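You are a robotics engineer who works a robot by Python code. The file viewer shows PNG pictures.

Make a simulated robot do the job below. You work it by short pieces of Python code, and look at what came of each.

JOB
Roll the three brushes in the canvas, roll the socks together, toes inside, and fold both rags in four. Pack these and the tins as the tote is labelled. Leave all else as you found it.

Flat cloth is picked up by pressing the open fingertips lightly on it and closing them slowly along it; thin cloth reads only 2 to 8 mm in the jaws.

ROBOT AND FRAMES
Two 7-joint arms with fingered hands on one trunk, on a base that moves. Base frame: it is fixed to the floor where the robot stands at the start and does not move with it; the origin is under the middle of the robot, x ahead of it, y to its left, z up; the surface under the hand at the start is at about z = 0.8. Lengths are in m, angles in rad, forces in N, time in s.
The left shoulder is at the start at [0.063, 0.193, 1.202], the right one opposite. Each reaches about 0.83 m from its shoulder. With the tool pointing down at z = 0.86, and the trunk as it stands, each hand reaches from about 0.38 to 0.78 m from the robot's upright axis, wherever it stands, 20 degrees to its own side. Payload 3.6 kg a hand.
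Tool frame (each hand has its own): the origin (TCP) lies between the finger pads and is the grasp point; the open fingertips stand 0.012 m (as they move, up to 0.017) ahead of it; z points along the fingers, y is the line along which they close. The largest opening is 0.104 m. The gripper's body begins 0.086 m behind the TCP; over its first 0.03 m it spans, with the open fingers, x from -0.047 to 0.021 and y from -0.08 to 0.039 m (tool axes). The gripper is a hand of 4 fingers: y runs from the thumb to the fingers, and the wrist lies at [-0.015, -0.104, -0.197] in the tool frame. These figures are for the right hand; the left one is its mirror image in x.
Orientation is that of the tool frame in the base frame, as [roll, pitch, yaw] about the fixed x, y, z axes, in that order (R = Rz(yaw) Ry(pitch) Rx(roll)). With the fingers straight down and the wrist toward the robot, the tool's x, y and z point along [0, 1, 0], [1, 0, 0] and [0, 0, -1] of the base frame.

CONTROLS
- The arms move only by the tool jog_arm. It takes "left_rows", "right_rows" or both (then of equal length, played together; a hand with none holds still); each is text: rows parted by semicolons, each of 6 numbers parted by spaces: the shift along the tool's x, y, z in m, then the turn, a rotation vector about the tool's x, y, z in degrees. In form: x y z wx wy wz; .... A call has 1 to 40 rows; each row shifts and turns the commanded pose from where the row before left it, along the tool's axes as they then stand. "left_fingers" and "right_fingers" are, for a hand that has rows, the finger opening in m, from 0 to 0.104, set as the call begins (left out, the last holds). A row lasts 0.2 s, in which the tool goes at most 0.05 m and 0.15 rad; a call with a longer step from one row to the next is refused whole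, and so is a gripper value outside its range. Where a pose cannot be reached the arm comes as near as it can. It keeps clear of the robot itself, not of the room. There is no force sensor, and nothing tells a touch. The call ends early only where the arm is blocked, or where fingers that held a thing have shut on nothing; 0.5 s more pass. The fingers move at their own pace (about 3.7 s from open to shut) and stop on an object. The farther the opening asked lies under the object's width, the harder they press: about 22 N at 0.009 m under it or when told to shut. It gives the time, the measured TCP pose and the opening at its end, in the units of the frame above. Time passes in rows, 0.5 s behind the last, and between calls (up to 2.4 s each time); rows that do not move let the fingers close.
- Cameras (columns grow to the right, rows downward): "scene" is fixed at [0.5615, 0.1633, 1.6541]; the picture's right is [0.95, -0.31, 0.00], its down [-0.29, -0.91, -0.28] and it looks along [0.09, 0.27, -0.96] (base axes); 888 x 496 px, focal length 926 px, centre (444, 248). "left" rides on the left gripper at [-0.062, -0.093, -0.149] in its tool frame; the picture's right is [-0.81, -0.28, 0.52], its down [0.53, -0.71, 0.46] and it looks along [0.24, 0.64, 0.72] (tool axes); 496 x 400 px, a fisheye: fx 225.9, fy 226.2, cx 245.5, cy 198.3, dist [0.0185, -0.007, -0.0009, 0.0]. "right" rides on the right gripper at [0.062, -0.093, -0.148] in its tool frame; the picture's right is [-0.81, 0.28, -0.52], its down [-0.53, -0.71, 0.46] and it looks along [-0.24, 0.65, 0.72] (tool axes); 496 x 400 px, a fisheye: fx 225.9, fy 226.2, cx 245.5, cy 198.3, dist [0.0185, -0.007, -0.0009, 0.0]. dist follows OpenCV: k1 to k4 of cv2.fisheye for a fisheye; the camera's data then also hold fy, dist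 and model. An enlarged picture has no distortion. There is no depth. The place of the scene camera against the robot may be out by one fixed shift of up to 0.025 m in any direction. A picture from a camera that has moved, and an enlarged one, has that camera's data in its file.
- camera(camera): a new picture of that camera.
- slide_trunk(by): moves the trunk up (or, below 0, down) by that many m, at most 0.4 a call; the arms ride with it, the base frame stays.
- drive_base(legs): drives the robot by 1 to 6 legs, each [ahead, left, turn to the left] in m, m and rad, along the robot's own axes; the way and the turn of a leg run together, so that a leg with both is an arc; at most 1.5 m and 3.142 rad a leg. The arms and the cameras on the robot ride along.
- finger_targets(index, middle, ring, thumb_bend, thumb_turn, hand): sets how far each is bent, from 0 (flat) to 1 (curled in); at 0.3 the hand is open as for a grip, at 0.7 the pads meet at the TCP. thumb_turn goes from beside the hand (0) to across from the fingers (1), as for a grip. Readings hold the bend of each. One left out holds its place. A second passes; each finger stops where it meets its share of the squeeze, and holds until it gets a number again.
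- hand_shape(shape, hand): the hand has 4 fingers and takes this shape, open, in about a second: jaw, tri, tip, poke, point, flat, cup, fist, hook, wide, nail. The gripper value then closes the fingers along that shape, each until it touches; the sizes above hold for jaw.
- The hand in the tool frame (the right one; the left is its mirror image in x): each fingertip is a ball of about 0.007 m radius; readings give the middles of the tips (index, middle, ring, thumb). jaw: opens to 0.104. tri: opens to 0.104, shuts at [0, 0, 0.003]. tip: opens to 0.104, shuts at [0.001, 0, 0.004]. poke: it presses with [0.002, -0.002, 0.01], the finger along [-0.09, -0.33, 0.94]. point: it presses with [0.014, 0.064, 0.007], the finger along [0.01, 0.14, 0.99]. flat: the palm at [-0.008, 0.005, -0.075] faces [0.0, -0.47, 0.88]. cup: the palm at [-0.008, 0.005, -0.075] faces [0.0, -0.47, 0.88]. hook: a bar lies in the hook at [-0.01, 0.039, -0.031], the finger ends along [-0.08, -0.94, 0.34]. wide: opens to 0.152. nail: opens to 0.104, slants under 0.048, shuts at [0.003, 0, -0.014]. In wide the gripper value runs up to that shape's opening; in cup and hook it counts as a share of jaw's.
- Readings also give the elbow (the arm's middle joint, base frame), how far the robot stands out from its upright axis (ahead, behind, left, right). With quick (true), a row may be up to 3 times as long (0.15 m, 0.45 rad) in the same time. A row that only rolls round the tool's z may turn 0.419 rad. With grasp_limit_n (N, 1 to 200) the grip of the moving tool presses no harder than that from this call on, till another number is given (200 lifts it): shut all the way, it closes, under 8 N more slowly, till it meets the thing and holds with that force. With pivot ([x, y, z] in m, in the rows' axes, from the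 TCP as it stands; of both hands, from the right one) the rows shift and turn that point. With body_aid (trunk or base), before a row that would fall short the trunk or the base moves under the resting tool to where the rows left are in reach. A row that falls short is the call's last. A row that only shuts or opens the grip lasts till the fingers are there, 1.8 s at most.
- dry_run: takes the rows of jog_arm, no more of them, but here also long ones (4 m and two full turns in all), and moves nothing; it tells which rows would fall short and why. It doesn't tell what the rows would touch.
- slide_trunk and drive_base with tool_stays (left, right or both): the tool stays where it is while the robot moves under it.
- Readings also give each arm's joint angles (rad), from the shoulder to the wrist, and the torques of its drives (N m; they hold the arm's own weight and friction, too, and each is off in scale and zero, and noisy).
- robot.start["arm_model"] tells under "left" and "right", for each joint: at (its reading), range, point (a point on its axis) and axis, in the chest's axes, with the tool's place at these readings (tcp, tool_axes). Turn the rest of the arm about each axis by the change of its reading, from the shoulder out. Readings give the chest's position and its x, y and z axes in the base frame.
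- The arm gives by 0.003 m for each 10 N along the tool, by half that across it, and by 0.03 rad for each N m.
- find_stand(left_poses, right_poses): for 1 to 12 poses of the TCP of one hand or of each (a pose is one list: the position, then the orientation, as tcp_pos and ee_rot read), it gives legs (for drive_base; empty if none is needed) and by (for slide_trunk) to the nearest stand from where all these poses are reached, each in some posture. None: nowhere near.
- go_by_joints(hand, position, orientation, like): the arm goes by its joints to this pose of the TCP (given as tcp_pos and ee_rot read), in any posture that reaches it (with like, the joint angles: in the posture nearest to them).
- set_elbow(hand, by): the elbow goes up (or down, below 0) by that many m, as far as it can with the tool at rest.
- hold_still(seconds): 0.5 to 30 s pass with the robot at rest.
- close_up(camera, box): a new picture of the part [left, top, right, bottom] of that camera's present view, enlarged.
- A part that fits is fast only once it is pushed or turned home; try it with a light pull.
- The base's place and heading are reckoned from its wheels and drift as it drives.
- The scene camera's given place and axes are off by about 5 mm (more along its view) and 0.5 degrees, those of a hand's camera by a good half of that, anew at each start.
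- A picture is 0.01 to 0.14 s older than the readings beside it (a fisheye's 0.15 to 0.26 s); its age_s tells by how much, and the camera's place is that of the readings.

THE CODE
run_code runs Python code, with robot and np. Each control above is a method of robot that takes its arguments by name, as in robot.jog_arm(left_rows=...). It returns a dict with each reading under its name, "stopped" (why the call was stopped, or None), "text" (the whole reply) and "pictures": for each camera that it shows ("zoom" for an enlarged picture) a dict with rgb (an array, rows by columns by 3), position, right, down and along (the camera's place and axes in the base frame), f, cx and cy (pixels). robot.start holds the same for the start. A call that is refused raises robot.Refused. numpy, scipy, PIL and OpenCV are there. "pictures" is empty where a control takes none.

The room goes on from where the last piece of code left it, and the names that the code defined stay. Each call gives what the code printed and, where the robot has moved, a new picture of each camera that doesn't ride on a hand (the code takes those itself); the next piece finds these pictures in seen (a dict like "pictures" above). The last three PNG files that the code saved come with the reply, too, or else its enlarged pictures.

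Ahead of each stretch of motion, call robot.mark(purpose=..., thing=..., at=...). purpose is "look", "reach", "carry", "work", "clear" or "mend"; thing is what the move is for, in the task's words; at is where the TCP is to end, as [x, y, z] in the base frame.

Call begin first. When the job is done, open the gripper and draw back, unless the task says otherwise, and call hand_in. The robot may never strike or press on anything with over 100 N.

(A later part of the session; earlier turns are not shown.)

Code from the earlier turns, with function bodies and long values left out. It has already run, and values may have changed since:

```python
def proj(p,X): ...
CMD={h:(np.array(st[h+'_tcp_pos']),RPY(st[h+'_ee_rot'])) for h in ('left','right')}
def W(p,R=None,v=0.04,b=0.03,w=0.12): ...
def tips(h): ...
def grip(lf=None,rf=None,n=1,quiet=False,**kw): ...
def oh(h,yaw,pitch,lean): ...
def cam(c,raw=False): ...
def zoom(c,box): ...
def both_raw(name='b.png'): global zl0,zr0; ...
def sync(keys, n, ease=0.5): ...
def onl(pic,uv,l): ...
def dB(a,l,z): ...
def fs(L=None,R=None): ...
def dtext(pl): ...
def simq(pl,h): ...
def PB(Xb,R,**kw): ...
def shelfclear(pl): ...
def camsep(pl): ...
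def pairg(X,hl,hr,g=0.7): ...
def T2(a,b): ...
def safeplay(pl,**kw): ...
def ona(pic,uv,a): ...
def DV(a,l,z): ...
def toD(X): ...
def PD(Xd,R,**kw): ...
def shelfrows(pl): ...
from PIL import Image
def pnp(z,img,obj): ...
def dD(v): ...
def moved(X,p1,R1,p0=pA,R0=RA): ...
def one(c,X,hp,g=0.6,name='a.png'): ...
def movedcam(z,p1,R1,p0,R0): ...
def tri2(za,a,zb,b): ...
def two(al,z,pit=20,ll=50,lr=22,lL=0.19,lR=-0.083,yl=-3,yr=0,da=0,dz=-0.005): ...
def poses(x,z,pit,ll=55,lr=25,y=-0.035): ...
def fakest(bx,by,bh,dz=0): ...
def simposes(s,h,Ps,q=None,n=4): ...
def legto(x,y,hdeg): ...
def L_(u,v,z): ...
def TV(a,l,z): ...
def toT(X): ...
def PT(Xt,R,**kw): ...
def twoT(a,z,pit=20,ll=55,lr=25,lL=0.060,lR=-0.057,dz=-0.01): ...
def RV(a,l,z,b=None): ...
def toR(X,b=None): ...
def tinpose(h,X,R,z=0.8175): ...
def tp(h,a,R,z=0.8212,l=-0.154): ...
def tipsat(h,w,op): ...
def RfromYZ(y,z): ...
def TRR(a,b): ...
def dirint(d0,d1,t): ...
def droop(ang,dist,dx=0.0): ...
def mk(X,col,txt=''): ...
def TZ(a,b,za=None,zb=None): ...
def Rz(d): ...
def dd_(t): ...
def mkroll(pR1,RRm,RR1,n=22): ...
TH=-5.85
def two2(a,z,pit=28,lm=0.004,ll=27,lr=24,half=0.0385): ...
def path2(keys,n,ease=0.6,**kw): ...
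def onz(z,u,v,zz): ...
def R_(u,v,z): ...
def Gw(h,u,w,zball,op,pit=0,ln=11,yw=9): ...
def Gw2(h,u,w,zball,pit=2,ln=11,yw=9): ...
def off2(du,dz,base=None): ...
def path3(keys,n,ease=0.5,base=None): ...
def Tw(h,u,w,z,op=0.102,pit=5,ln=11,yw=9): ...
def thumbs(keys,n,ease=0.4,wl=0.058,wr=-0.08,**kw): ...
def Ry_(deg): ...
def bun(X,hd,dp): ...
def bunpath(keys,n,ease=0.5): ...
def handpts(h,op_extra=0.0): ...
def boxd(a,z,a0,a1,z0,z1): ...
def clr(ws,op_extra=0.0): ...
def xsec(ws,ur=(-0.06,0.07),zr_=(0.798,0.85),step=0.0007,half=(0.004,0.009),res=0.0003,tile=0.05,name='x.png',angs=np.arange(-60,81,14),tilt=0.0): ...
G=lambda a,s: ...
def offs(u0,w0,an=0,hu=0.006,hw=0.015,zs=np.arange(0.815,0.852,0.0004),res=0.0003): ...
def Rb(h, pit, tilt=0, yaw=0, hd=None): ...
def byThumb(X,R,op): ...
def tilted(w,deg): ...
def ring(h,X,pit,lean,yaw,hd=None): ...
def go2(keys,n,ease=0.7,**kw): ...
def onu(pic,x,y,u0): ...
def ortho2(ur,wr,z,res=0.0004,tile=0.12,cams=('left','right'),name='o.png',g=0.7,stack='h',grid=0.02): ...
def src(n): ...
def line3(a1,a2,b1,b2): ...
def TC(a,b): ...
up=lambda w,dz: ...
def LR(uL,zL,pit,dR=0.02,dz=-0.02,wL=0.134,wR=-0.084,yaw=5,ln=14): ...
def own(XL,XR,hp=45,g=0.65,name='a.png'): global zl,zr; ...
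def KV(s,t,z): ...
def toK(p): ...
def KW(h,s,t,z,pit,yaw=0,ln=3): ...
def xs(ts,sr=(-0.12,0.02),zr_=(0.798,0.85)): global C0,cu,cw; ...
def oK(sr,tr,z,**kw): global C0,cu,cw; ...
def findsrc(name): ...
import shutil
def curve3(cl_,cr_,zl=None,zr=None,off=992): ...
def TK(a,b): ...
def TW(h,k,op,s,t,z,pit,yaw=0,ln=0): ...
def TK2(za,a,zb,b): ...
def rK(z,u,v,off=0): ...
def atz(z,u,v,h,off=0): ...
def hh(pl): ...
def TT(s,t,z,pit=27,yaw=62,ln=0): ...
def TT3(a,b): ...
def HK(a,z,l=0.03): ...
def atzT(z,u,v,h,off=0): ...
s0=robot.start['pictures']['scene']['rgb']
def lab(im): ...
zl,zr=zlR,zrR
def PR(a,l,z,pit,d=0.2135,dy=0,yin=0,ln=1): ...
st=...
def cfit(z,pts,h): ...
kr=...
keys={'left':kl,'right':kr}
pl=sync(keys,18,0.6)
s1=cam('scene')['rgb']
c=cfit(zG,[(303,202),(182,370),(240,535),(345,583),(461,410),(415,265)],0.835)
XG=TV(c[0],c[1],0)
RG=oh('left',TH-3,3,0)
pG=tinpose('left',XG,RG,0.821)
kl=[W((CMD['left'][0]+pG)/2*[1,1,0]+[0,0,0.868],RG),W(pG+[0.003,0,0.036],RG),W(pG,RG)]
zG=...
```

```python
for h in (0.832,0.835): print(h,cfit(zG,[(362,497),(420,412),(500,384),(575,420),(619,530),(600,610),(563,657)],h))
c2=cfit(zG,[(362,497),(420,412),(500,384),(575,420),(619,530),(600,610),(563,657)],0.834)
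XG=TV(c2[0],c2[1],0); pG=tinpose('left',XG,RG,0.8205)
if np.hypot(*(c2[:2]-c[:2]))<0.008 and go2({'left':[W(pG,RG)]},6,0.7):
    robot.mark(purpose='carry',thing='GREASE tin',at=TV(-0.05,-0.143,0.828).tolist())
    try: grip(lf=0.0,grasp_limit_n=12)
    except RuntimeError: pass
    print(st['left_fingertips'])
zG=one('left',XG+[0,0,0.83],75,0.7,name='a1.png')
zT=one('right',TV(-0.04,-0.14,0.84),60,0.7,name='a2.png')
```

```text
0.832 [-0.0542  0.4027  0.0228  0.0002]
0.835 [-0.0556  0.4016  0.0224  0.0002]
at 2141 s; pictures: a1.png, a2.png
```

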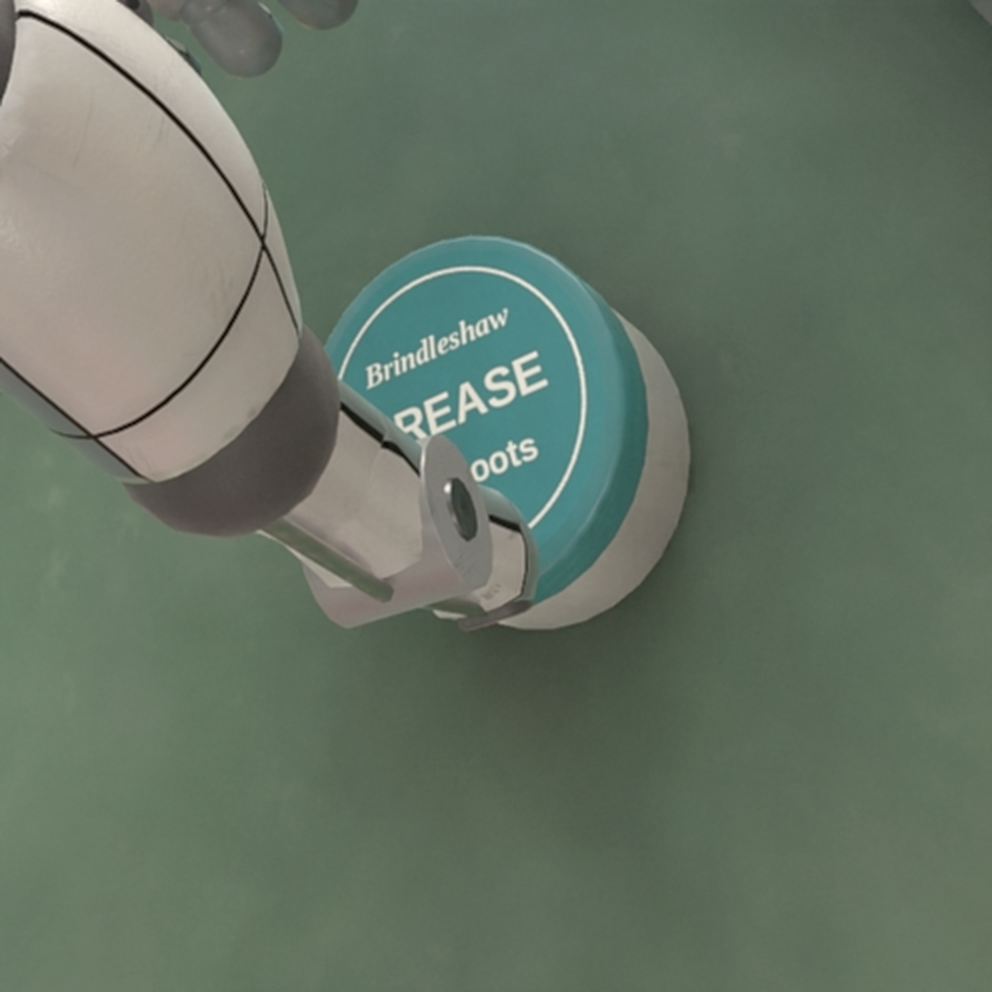

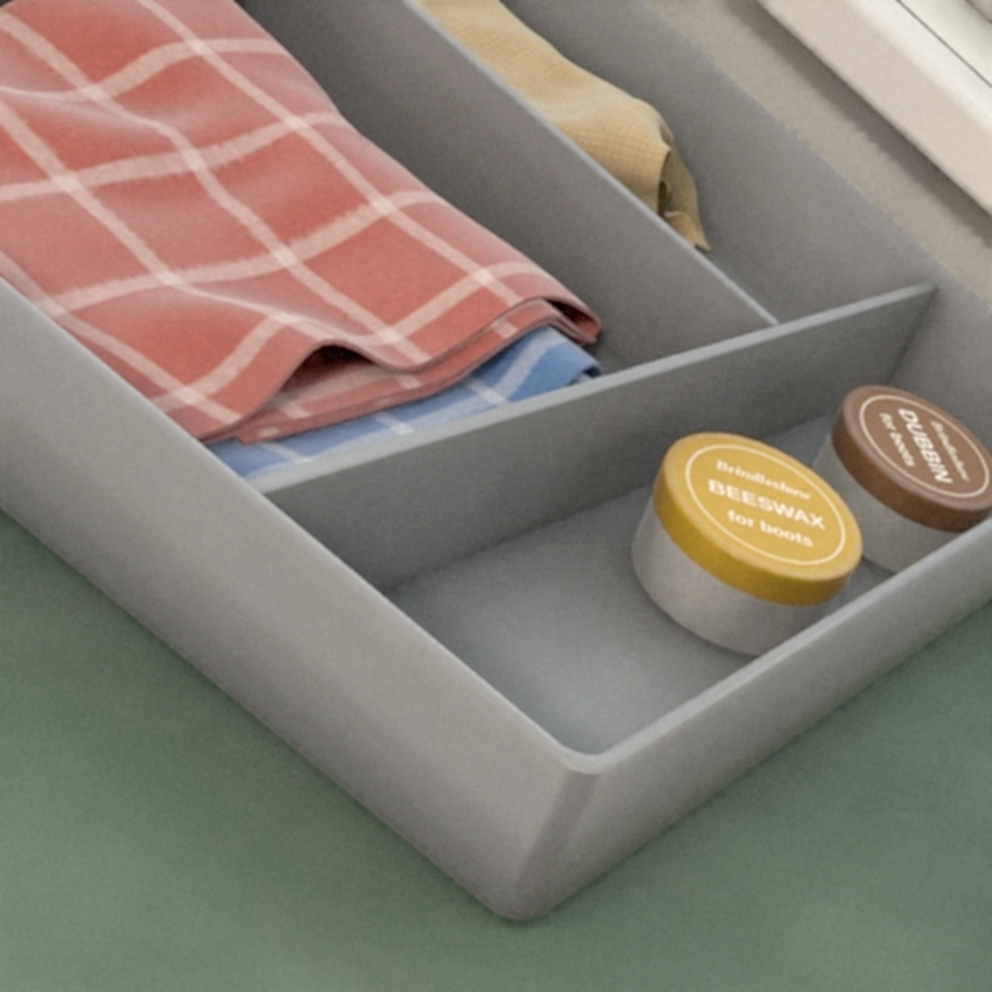

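```python
print(zG['rgb'].shape,zG['cx'],zG['cy'],zG['f'],toT(np.array(zG['position'])))
print(cfit(zG,[(338,380),(395,293),(470,267),(545,305),(584,400),(568,480),(531,525)],0.834), atzT(zG,496,496,0.83))
b=cam('left'); print(proj(b,XG+[0,0,0.83]), toT(np.array(b['position'])))
zs=zoom('scene',[505,185,605,285]); Image.fromarray(zs['rgb'].astype(np.uint8)).resize((992,992),Image.LANCZOS).save('c.png'); print(zs['rgb'].shape)
print(atzT(cam('scene'),2*662,2*222,0.834),atzT(cam('scene'),2*556,2*229,0.834))
both_raw()
```

```text
(496, 496, 3) 175.4 -1.9 593.2 [-0.138   0.338   1.0043]
[-0.055   0.4023  0.0227  0.0003] [-0.0692  0.4019  0.83  ]
[266.0113358  274.69081421] [-0.138   0.338   1.0043]
(496, 888, 3)
[0.0256 0.4167 0.834 ] [-0.0727  0.4305  0.834 ]
at 2141 s; pictures: c.png, b.png
```

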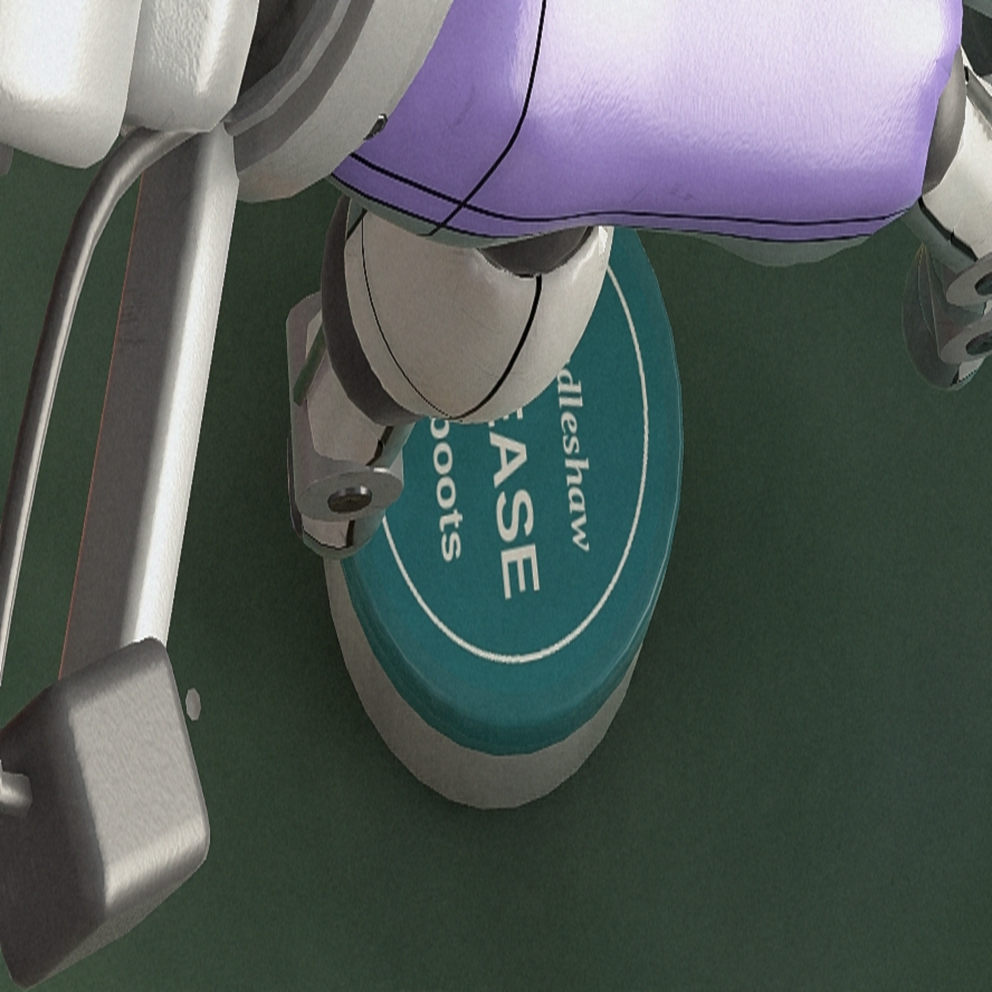

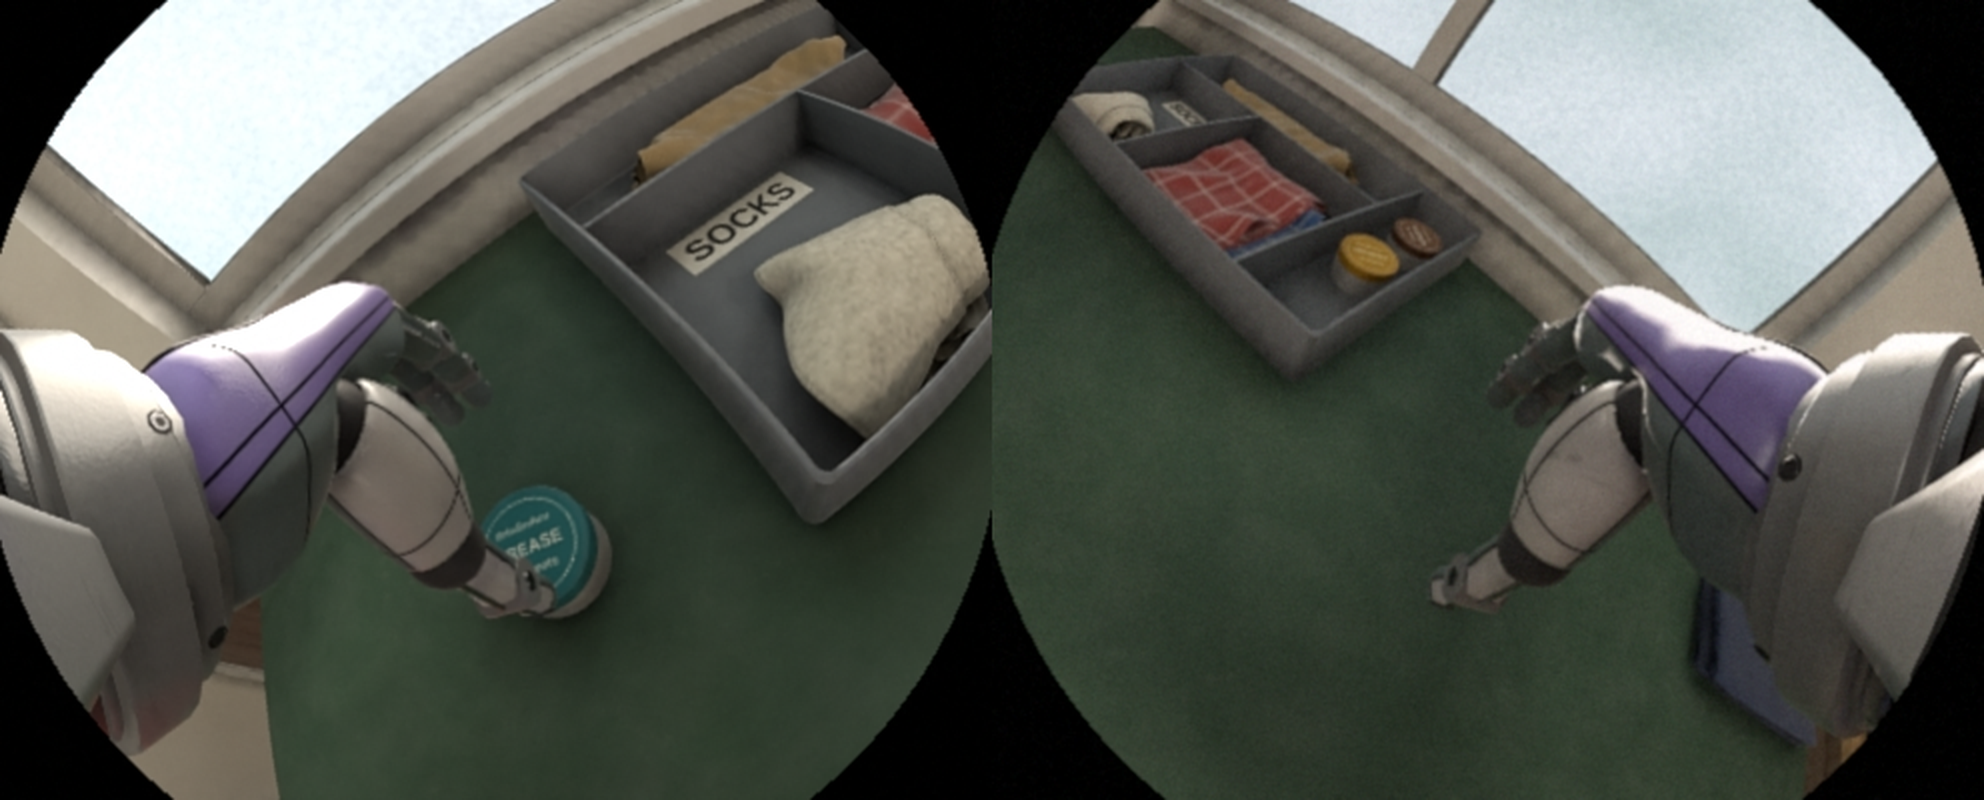

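```python
XG=TV(-0.055,0.402,0); pG=tinpose('left',XG,RG,0.8205)
robot.mark(purpose='reach',thing='GREASE tin',at=pG.tolist())
if go2({'left':[W(pG+[0.001,0,0.028],RG),W(pG,RG)]},9,0.7):
    zG=one('left',XG+[0,0,0.83],75,0.7,name='a2.png')
    try: grip(lf=0.0,grasp_limit_n=12)
    except RuntimeError: pass
    print(st['left_fingertips'])
zG=one('left',XG+[0,0,0.83],75,0.7,name='a1.png')
print('near wall',[np.round(atzT(zT,u,v,0.855),4).tolist() for u,v in [(10,285),(255,487),(560,742)]],'right wall',[np.round(atzT(zT,u,v,0.855),4).tolist() for u,v in [(615,748),(800,635),(985,522)]])
print('div',[np.round(atzT(zT,u,v,0.853),4).tolist() for u,v in [(262,488),(600,385),(930,288)]],'BEES',cfit(zT,[(686,470),(720,445),(800,475),(843,540),(800,563),(720,525)],0.839))
```

```text
left: p=[0.7552 0.3478 0.8235] err=[ 0.5 -0.2 -0.5]mm 0.1deg open=0.0827 q=[ 1.59  1.06 -1.23  1.63  0.92 -0.87  0.65]
right: p=[ 0.5686 -0.3462  0.9297] err=[ 0.4  0.4 -0.3]mm 0.2deg open=0.0798 q=[ 2.36  1.64 -1.87  1.94  1.46 -0.75  0.14]
t 2143.0 stopped None chest [0.1783, 0.0967, 1.1395] base [0.1146, 0.1052, -0.1]
left: p=[0.7553 0.3482 0.8236] err=[ 0.6  0.2 -0.4]mm 0.1deg open=0.0483 q=[ 1.59  1.06 -1.23  1.63  0.92 -0.87  0.65]
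right: p=[ 0.5686 -0.3462  0.9297] err=[ 0.4  0.4 -0.3]mm 0.2deg open=0.0798 q=[ 2.36  1.64 -1.87  1.94  1.46 -0.75  0.14]
t 2145.1 stopped None chest [0.1783, 0.0968, 1.1395] base [0.1146, 0.1052, -0.1]
[[-0.0061, 0.0285, 0.0046], [0.0107, 0.0302, 0.003], [0.0265, 0.0232, 0.0007], [0.0005, -0.036, 0.0029]]
near wall [[-0.1012, -0.0428, 0.855], [-0.1004, -0.101, 0.855], [-0.1001, -0.177, 0.855]] right wall [[-0.0916, -0.184, 0.855], [-0.0227, -0.1837, 0.855], [0.0776, -0.1834, 0.855]]
div [[-0.0975, -0.1001, 0.853], [0.0043, -0.0994, 0.853], [0.1784, -0.0995, 0.853]] BEES [ 0.0333 -0.1396  0.0226  0.0003]
at 2145 s; pictures: scene, a2.png, a1.png
```

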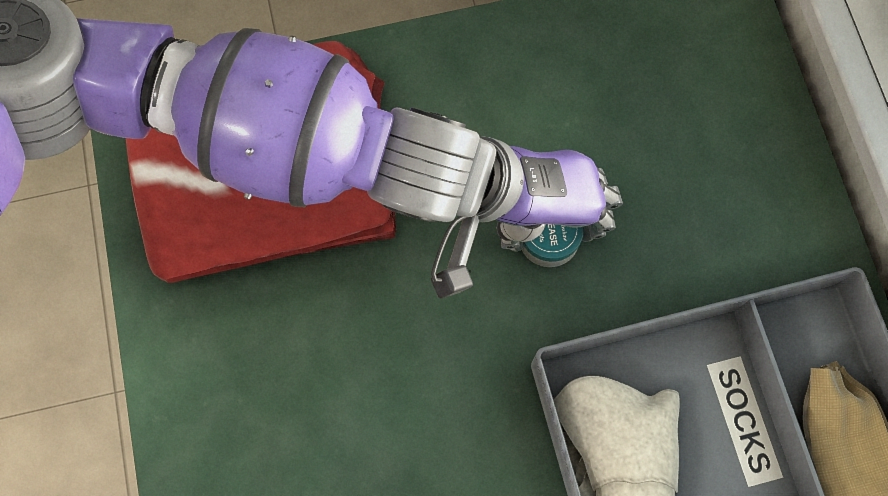

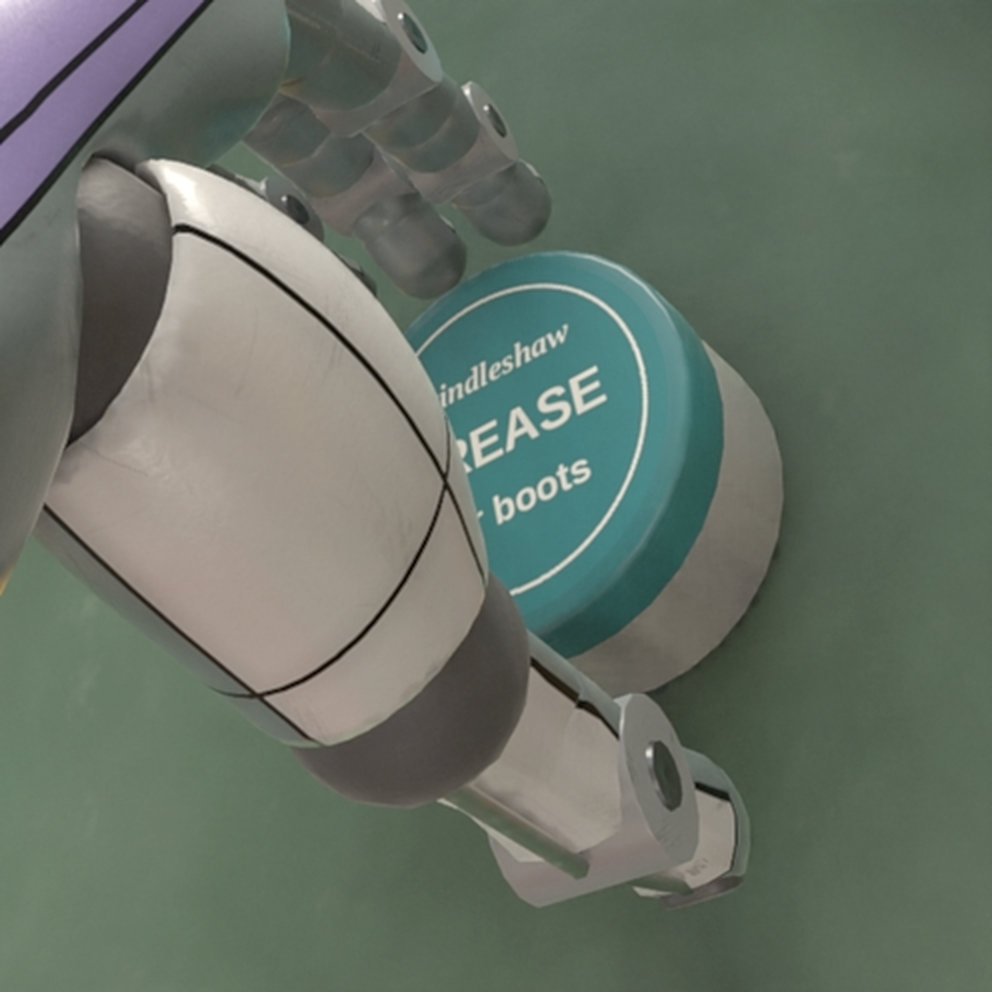

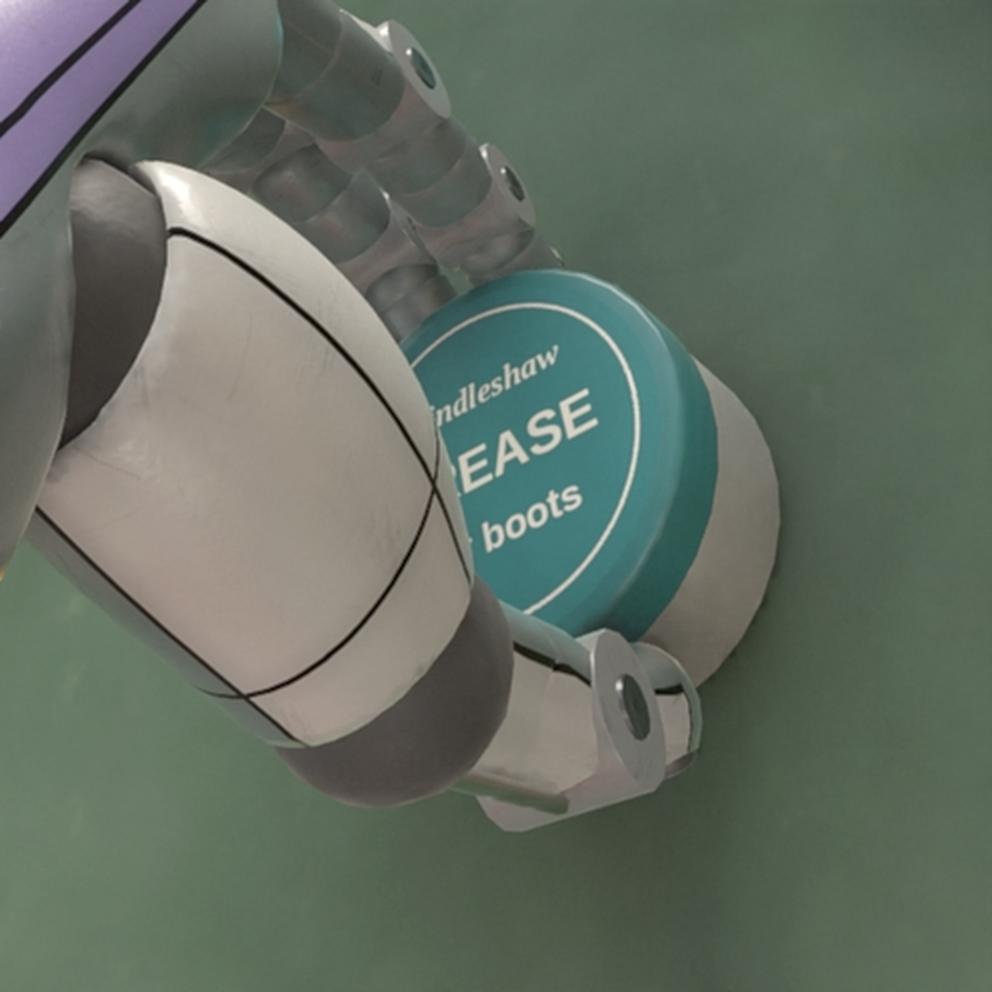

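```python
def hp_(op):
    y=op/2+0.0075; P=[]
    for x,z in ((-0.006,0.004),(0.011,0.004),(0.027,0.0005)):
        P+=[((x,y,z),0.0075),((x,y+0.006,z-0.015),0.008),((x,y+0.009,z-0.027),0.008),((x,y+0.011,z-0.039),0.009)]
    P+=[((0,-y,0.003),0.0085),((0,-y-0.007,-0.016),0.0105),((0,-y-0.008,-0.034),0.010)]
    return P
def tclr(p,R,op=0.063):
    m={}
    for t,r in hp_(op):
        a,l,z=toT(p+R@np.array(t)); dz=max(0,z-0.855)
        for k,d in (('near',np.hypot(a+0.1003,dz)),('div',np.hypot(-0.102-l,dz)),('right',np.hypot(l+0.185,dz)),('bees',np.hypot(max(0,np.hypot(a-0.034,l+0.14)-0.0295),max(0,z-0.839)))):
            m[k]=min(m.get(k,9),d-r)
    a,l,z=toT(p+R@np.array([0.002,-0.003,0])); m['tin']=min(a+0.1003,-0.102-l,l+0.185,np.hypot(a-0.034,l+0.14)-0.0295)-0.0295
    return m
best=[]
for yaw in (-20,-26,-32,-38,-44):
    R=oh('left',TH+yaw,3,0); b=max(((min(tclr(TV(a,l,0.8285),R).values()),a,l) for a in np.arange(-0.056,-0.04,0.001) for l in np.arange(-0.15,-0.135,0.001)))
    print(yaw,np.round(b,4)); best.append((b,yaw))
(b,aT,lT),yawT=max(best); RP=oh('left',TH+yawT,3,0)
kl=[W(pG+[0,0,0.045],RG),W(TV(-0.06,0.33,0.905),oh('left',TH-6,3,0)),W(TV(-0.065,0.16,0.912),oh('left',TH-15,3,0)),W(TV(-0.06,0.0,0.912),oh('left',TH-25,3,0)),W(TV(aT-0.002,lT+0.02,0.908),RP),W(TV(aT,lT,0.892),RP)]
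pl=sync({'left':kl},32,0.5); print(dtext(pl),camsep(pl),dtext(sync({'left':kl+[W(TV(aT,lT,0.8285),RP)]},32,0.5)))
print(np.round(simposes(st,'left',[(w['p'],w['R']) for w in kl+[W(TV(aT,lT,0.8285),RP)]]),2))
```

```text
-20 [-0.0012 -0.047  -0.138 ]
-26 [-0.0012 -0.049  -0.136 ]
-32 [-0.0008 -0.05   -0.147 ]
-38 [ 0.0007 -0.052  -0.142 ]
-44 [-0.0028 -0.046  -0.143 ]
['every row is in reach'] 0.1934224222228143 ['every row is in reach']
[[ 1.67  1.09 -1.2   1.68  0.99 -0.97  0.62  0.    0.  ]
 [ 1.75  1.   -1.19  1.79  0.95 -1.13  0.72  0.    0.  ]
 [ 1.81  0.63 -1.26  1.78  0.84 -1.28  0.87  0.    0.  ]
 [ 1.87  0.21 -1.32  1.48  0.81 -1.25  0.82  0.    0.  ]
 [ 1.9  -0.16 -1.32  0.99  0.92 -1.07  0.51  0.01  0.  ]
 [ 1.89 -0.25 -1.33  0.86  0.91 -1.01  0.48  0.    0.  ]
 [ 1.79 -0.28 -1.38  0.76  0.87 -0.89  0.46  0.    0.  ]]
at 2145 s; pictures: scene
```

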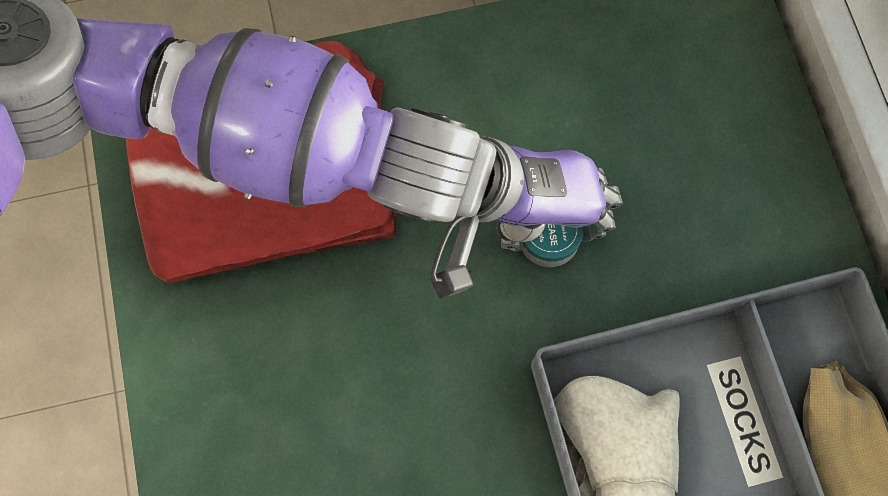

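```python
robot.mark(purpose='carry',thing='GREASE tin',at=TV(aT,lT,0.8285).tolist())
go2({'left':kl},32,0.5)
pairg(TV(-0.045,-0.143,0.845),85,55,0.7)
```

```text
left: p=[ 0.7038 -0.1913  0.892 ] err=[ 1.1  0.2 -0. ]mm 0.2deg open=0.0475 q=[ 1.96 -0.24 -1.46  0.85  1.04 -0.95  0.52]
right: p=[ 0.5687 -0.3464  0.9299] err=[ 0.5  0.2 -0.1]mm 0.2deg open=0.0798 q=[ 2.36  1.64 -1.87  1.94  1.46 -0.75  0.14]
t 2151.9 stopped None chest [0.1784, 0.0968, 1.1395] base [0.1146, 0.1052, -0.1]
right pic starts at col 992 (992, 992, 3) (992, 992, 3)
at 2152 s; pictures: scene, a.png
```

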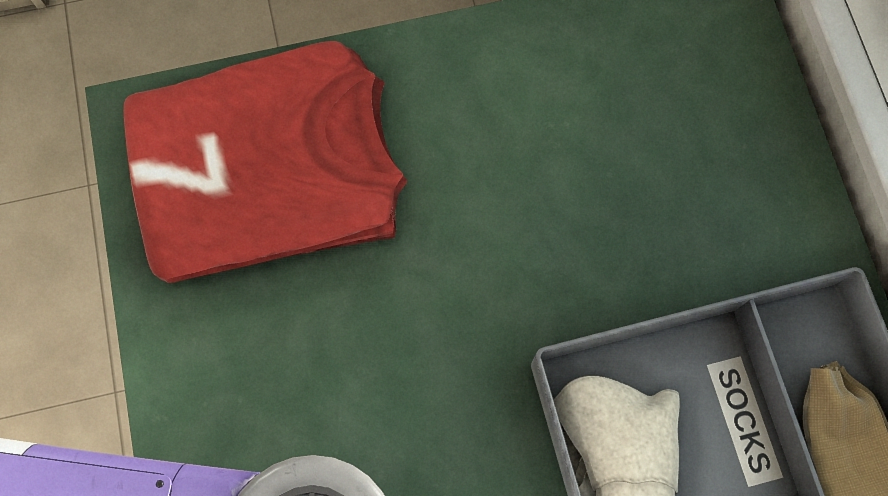

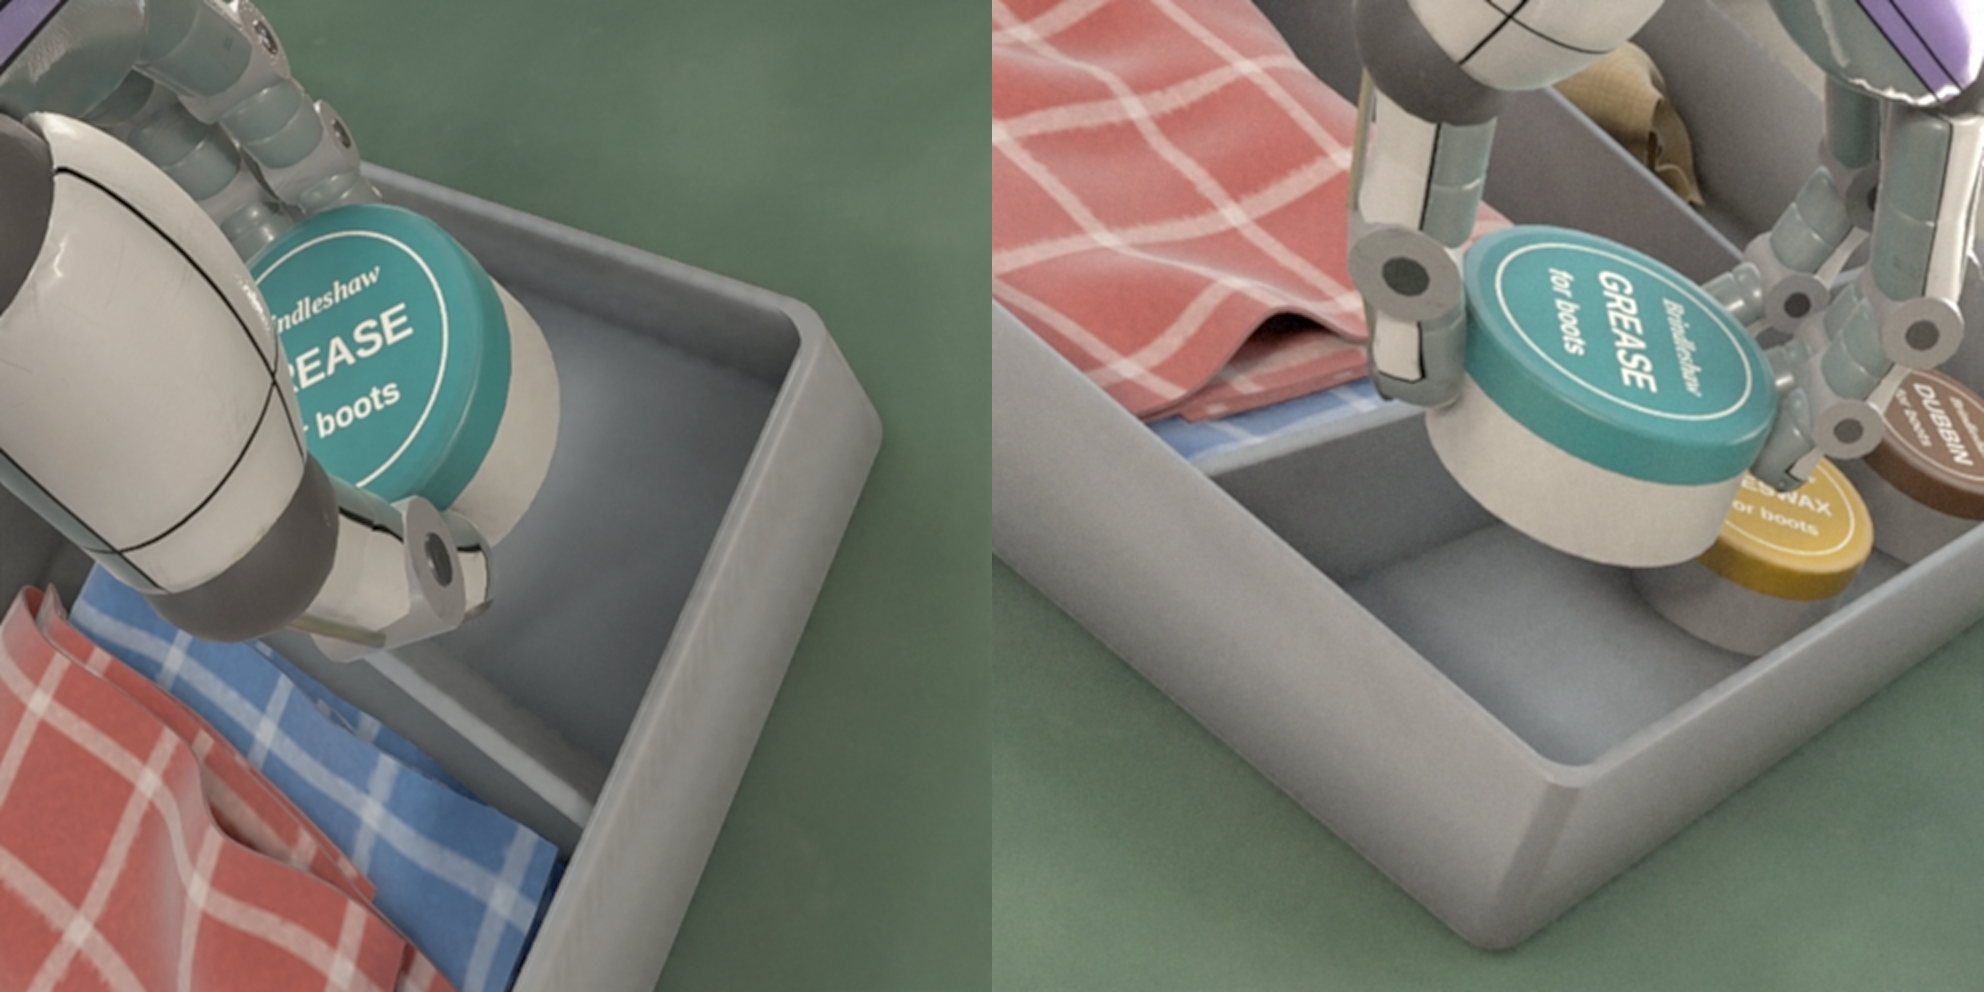

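```python
print('corner inner'); TT3((795,325),(1570,765)); print('corner foot'); TT3((882,432),(1500,948))
print('near inner',[np.round(atzT(zl,u,v,0.855),4).tolist() for u,v in [(800,345),(690,595),(590,812),(512,985)]])
print('right inner',[np.round(atzT(zl,u,v,0.855),4).tolist() for u,v in [(370,172),(600,252),(780,312)]])
print('div right edge',[np.round(atzT(zl,u,v,0.853),4).tolist() for u,v in [(400,660),(592,800)]])
print('floor edges',[np.round(atzT(zl,u,v,0.805),4).tolist() for u,v in [(560,308),(775,390),(600,765),(490,685)]])
print('tin centre'); TT3((338,362),(1622,330)); print(np.round([toT(x) for x in tips('left')],4))
```

```text
corner inner
[-0.1008 -0.1829  0.8578] [0.0007 0.0007]
corner foot
[-0.1034 -0.1844  0.8042] [0.0026 0.0026]
near inner [[-0.1025, -0.1801, 0.855], [-0.1028, -0.1352, 0.855], [-0.1025, -0.0997, 0.855], [-0.1024, -0.0738, 0.855]]
right inner [[0.0044, -0.1852, 0.855], [-0.0605, -0.1845, 0.855], [-0.0972, -0.1845, 0.855]]
div right edge [[-0.0605, -0.1004, 0.853], [-0.1013, -0.1009, 0.853]]
floor edges [[-0.0279, -0.1823, 0.805], [-0.0835, -0.1826, 0.805], [-0.0824, -0.0994, 0.805], [-0.0545, -0.0995, 0.805]]
tin centre
[-0.0578 -0.1394  0.9068] [0.0011 0.0011]
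[[-0.0328 -0.1635  0.8896]
 [-0.0209 -0.1509  0.8903]
 [-0.0163 -0.135   0.8924]
 [-0.0789 -0.1192  0.8873]]
at 2152 s; pictures: none, as the robot has not moved
```

```python
aT,lT=-0.0525,-0.1415
robot.mark(purpose='carry',thing='GREASE tin',at=TV(aT,lT,0.828).tolist())
if go2({'left':[W(TV(aT,lT,0.828),RP)]},11,0.8):
    pairg(TV(-0.045,-0.143,0.835),85,55,0.7); shutil.copy('a.png','a1.png')
    robot.mark(purpose='clear',thing='GREASE tin',at=TV(aT,lT,0.9).tolist())
    try: grip(lf=0.064)
    except RuntimeError: pass
    print(st['left_fingertips'])
    go2({'left':[W(TV(aT,lT,0.86),RP),W(TV(aT-0.004,lT+0.005,0.9),RP)]},8,0.6)
pairg(TV(-0.02,-0.143,0.835),85,55,0.7)
```

```text
left: p=[ 0.7031 -0.1911  0.8284] err=[ 0.8 -0.1  0.4]mm 0.2deg open=0.0475 q=[ 1.84 -0.27 -1.5   0.76  0.97 -0.85  0.5 ]
right: p=[ 0.5686 -0.3464  0.9299] err=[ 0.4  0.2 -0.1]mm 0.2deg open=0.0798 q=[ 2.36  1.64 -1.87  1.94  1.46 -0.75  0.14]
t 2154.5 stopped None chest [0.1783, 0.0967, 1.1395] base [0.1146, 0.1052, -0.1]
right pic starts at col 992 (992, 992, 3) (992, 992, 3)
left: p=[ 0.7031 -0.1911  0.8287] err=[ 0.8 -0.1  0.7]mm 0.2deg open=0.0634 q=[ 1.84 -0.27 -1.5   0.76  0.97 -0.85  0.5 ]
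right: p=[ 0.5686 -0.3464  0.9299] err=[ 0.4  0.2 -0.1]mm 0.2deg open=0.0798 q=[ 2.36  1.64 -1.87  1.94  1.46 -0.75  0.14]
t 2155.6 stopped None chest [0.1783, 0.0968, 1.1395] base [0.1146, 0.1052, -0.1]
[[-0.0055, 0.0393, 0.0042], [0.011, 0.039, 0.0042], [0.0268, 0.0383, 0.0015], [-0.0006, -0.0421, 0.0026]]
left: p=[ 0.7   -0.185  0.901] err=[1.2 0.6 1. ]mm 0.2deg open=0.063 q=[ 1.97 -0.2  -1.46  0.92  1.03 -0.98  0.56]
right: p=[ 0.5686 -0.3464  0.93  ] err=[0.4 0.2 0. ]mm 0.2deg open=0.0798 q=[ 2.36  1.64 -1.86  1.94  1.46 -0.75  0.14]
t 2157.7 stopped None chest [0.1784, 0.0968, 1.1387] base [0.1146, 0.1052, -0.1]
right pic starts at col 992 (992, 992, 3) (992, 992, 3)
at 2158 s; pictures: scene, a1.png, a.png
```

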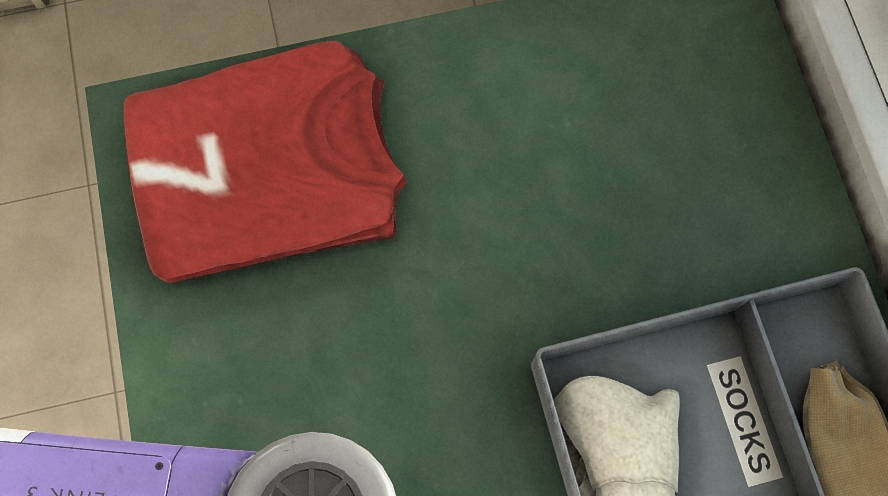

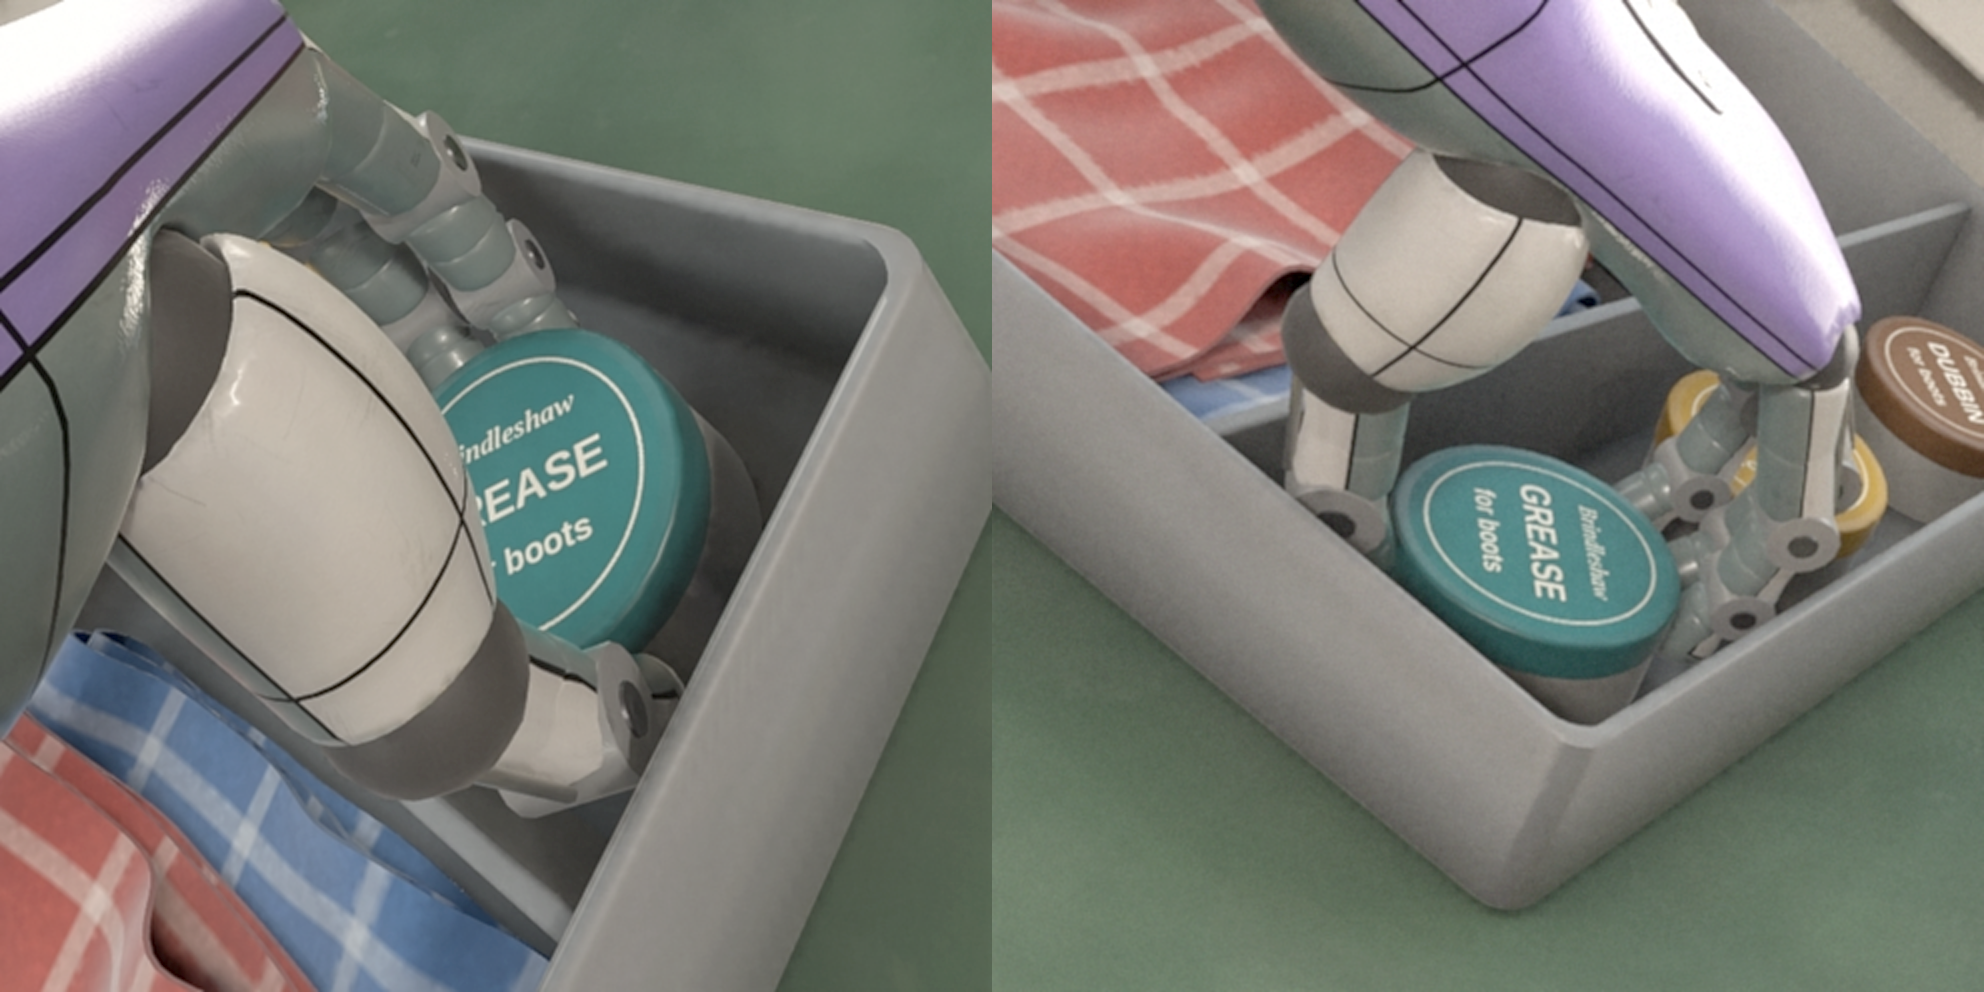

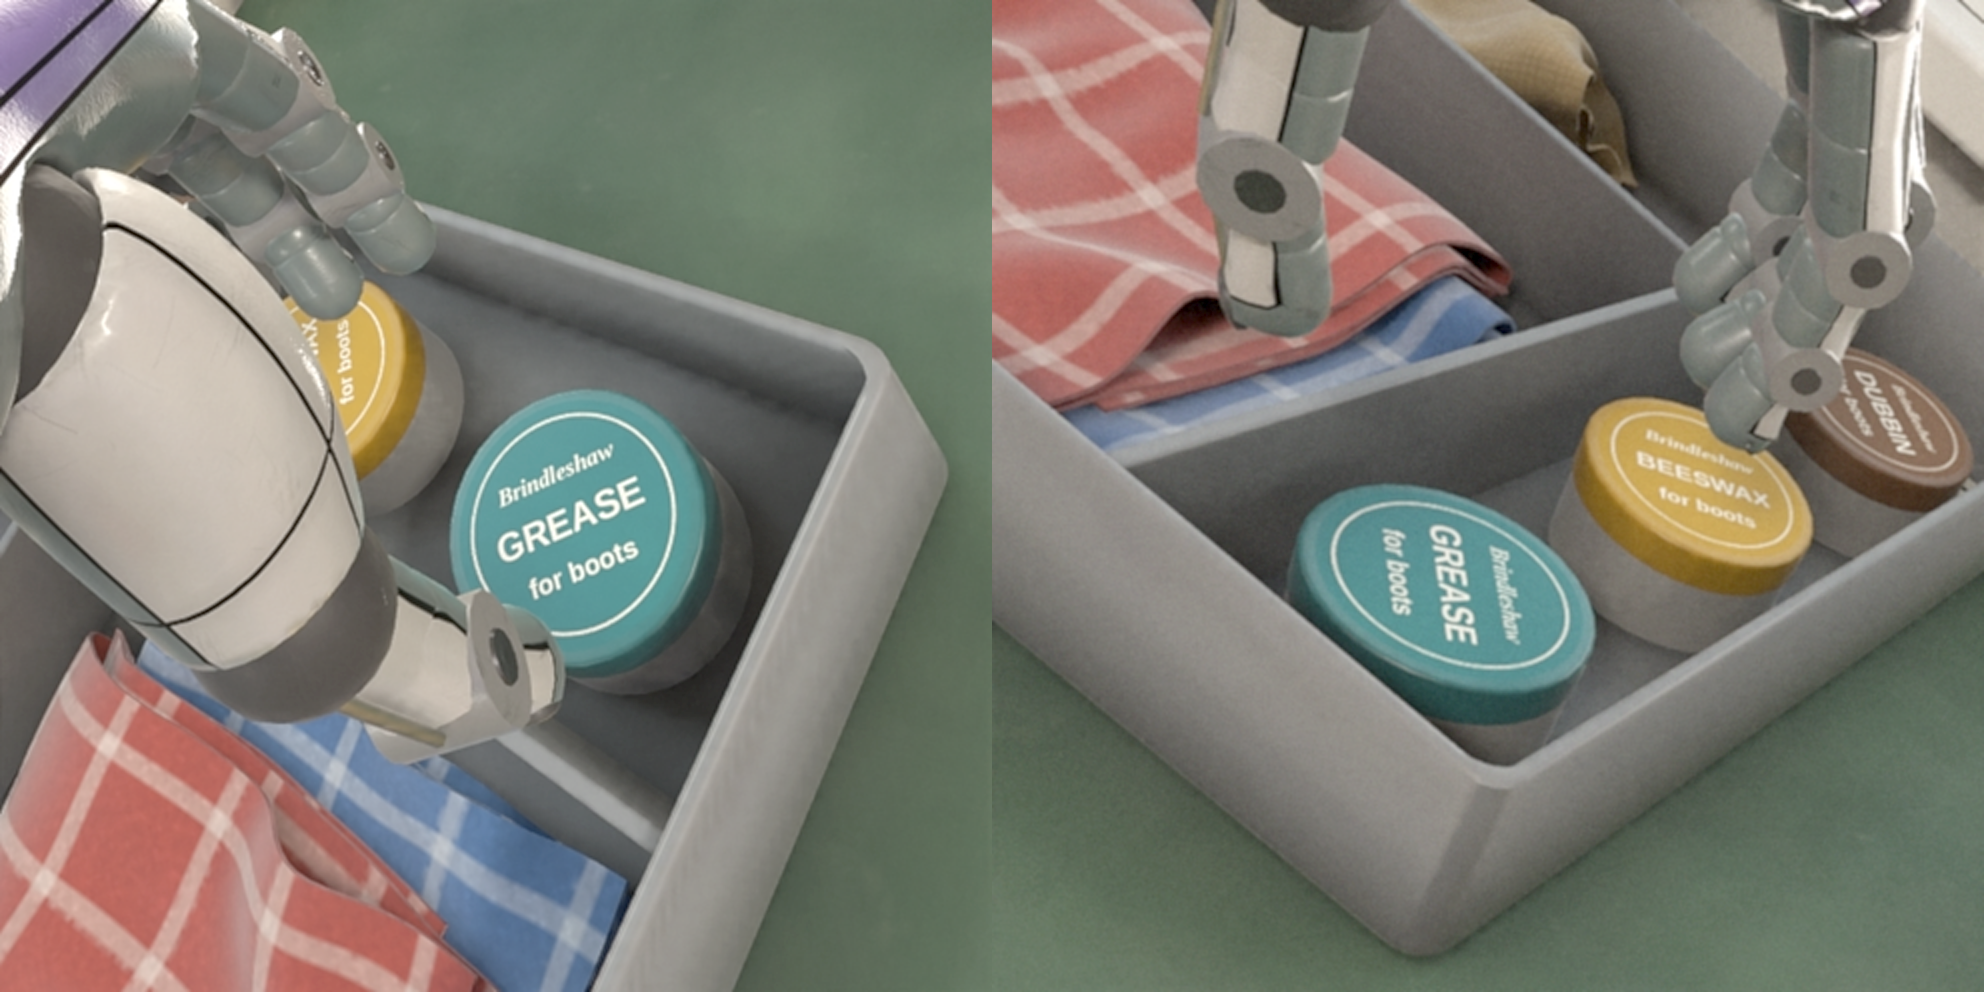

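```python
kl=[W(TV(-0.11,-0.04,0.935),oh('left',TH-28,5,0)),W(TV(-0.17,0.12,0.95),oh('left',TH-16,6,0)),W(TV(-0.2,0.25,0.95),oh('left',TH-8,6,0))]
pl=sync({'left':kl},18,0.7); print(dtext(pl),camsep(pl))
robot.mark(purpose='clear',thing='tote',at=kl[-1]['p'].tolist())
go2({'left':kl},18,0.7,lf=0.09)
both_raw()
pairg(TV(0.03,0.08,0.83),110,80,0.65)
```

```text
['every row is in reach'] 0.19401794474574216
left: p=[0.596  0.2139 0.9503] err=[0.6 0.4 0.3]mm 0.2deg open=0.0892 q=[ 1.96  1.12 -1.39  2.43  0.87 -1.36  1.21]
right: p=[ 0.5685 -0.3463  0.93  ] err=[0.3 0.3 0. ]mm 0.2deg open=0.0798 q=[ 2.36  1.64 -1.87  1.94  1.46 -0.75  0.14]
t 2161.8 stopped None chest [0.1782, 0.0968, 1.1397] base [0.1146, 0.1052, -0.1]
right pic starts at col 992 (992, 992, 3) (992, 992, 3)
at 2162 s; pictures: scene, b.png, a.png
```

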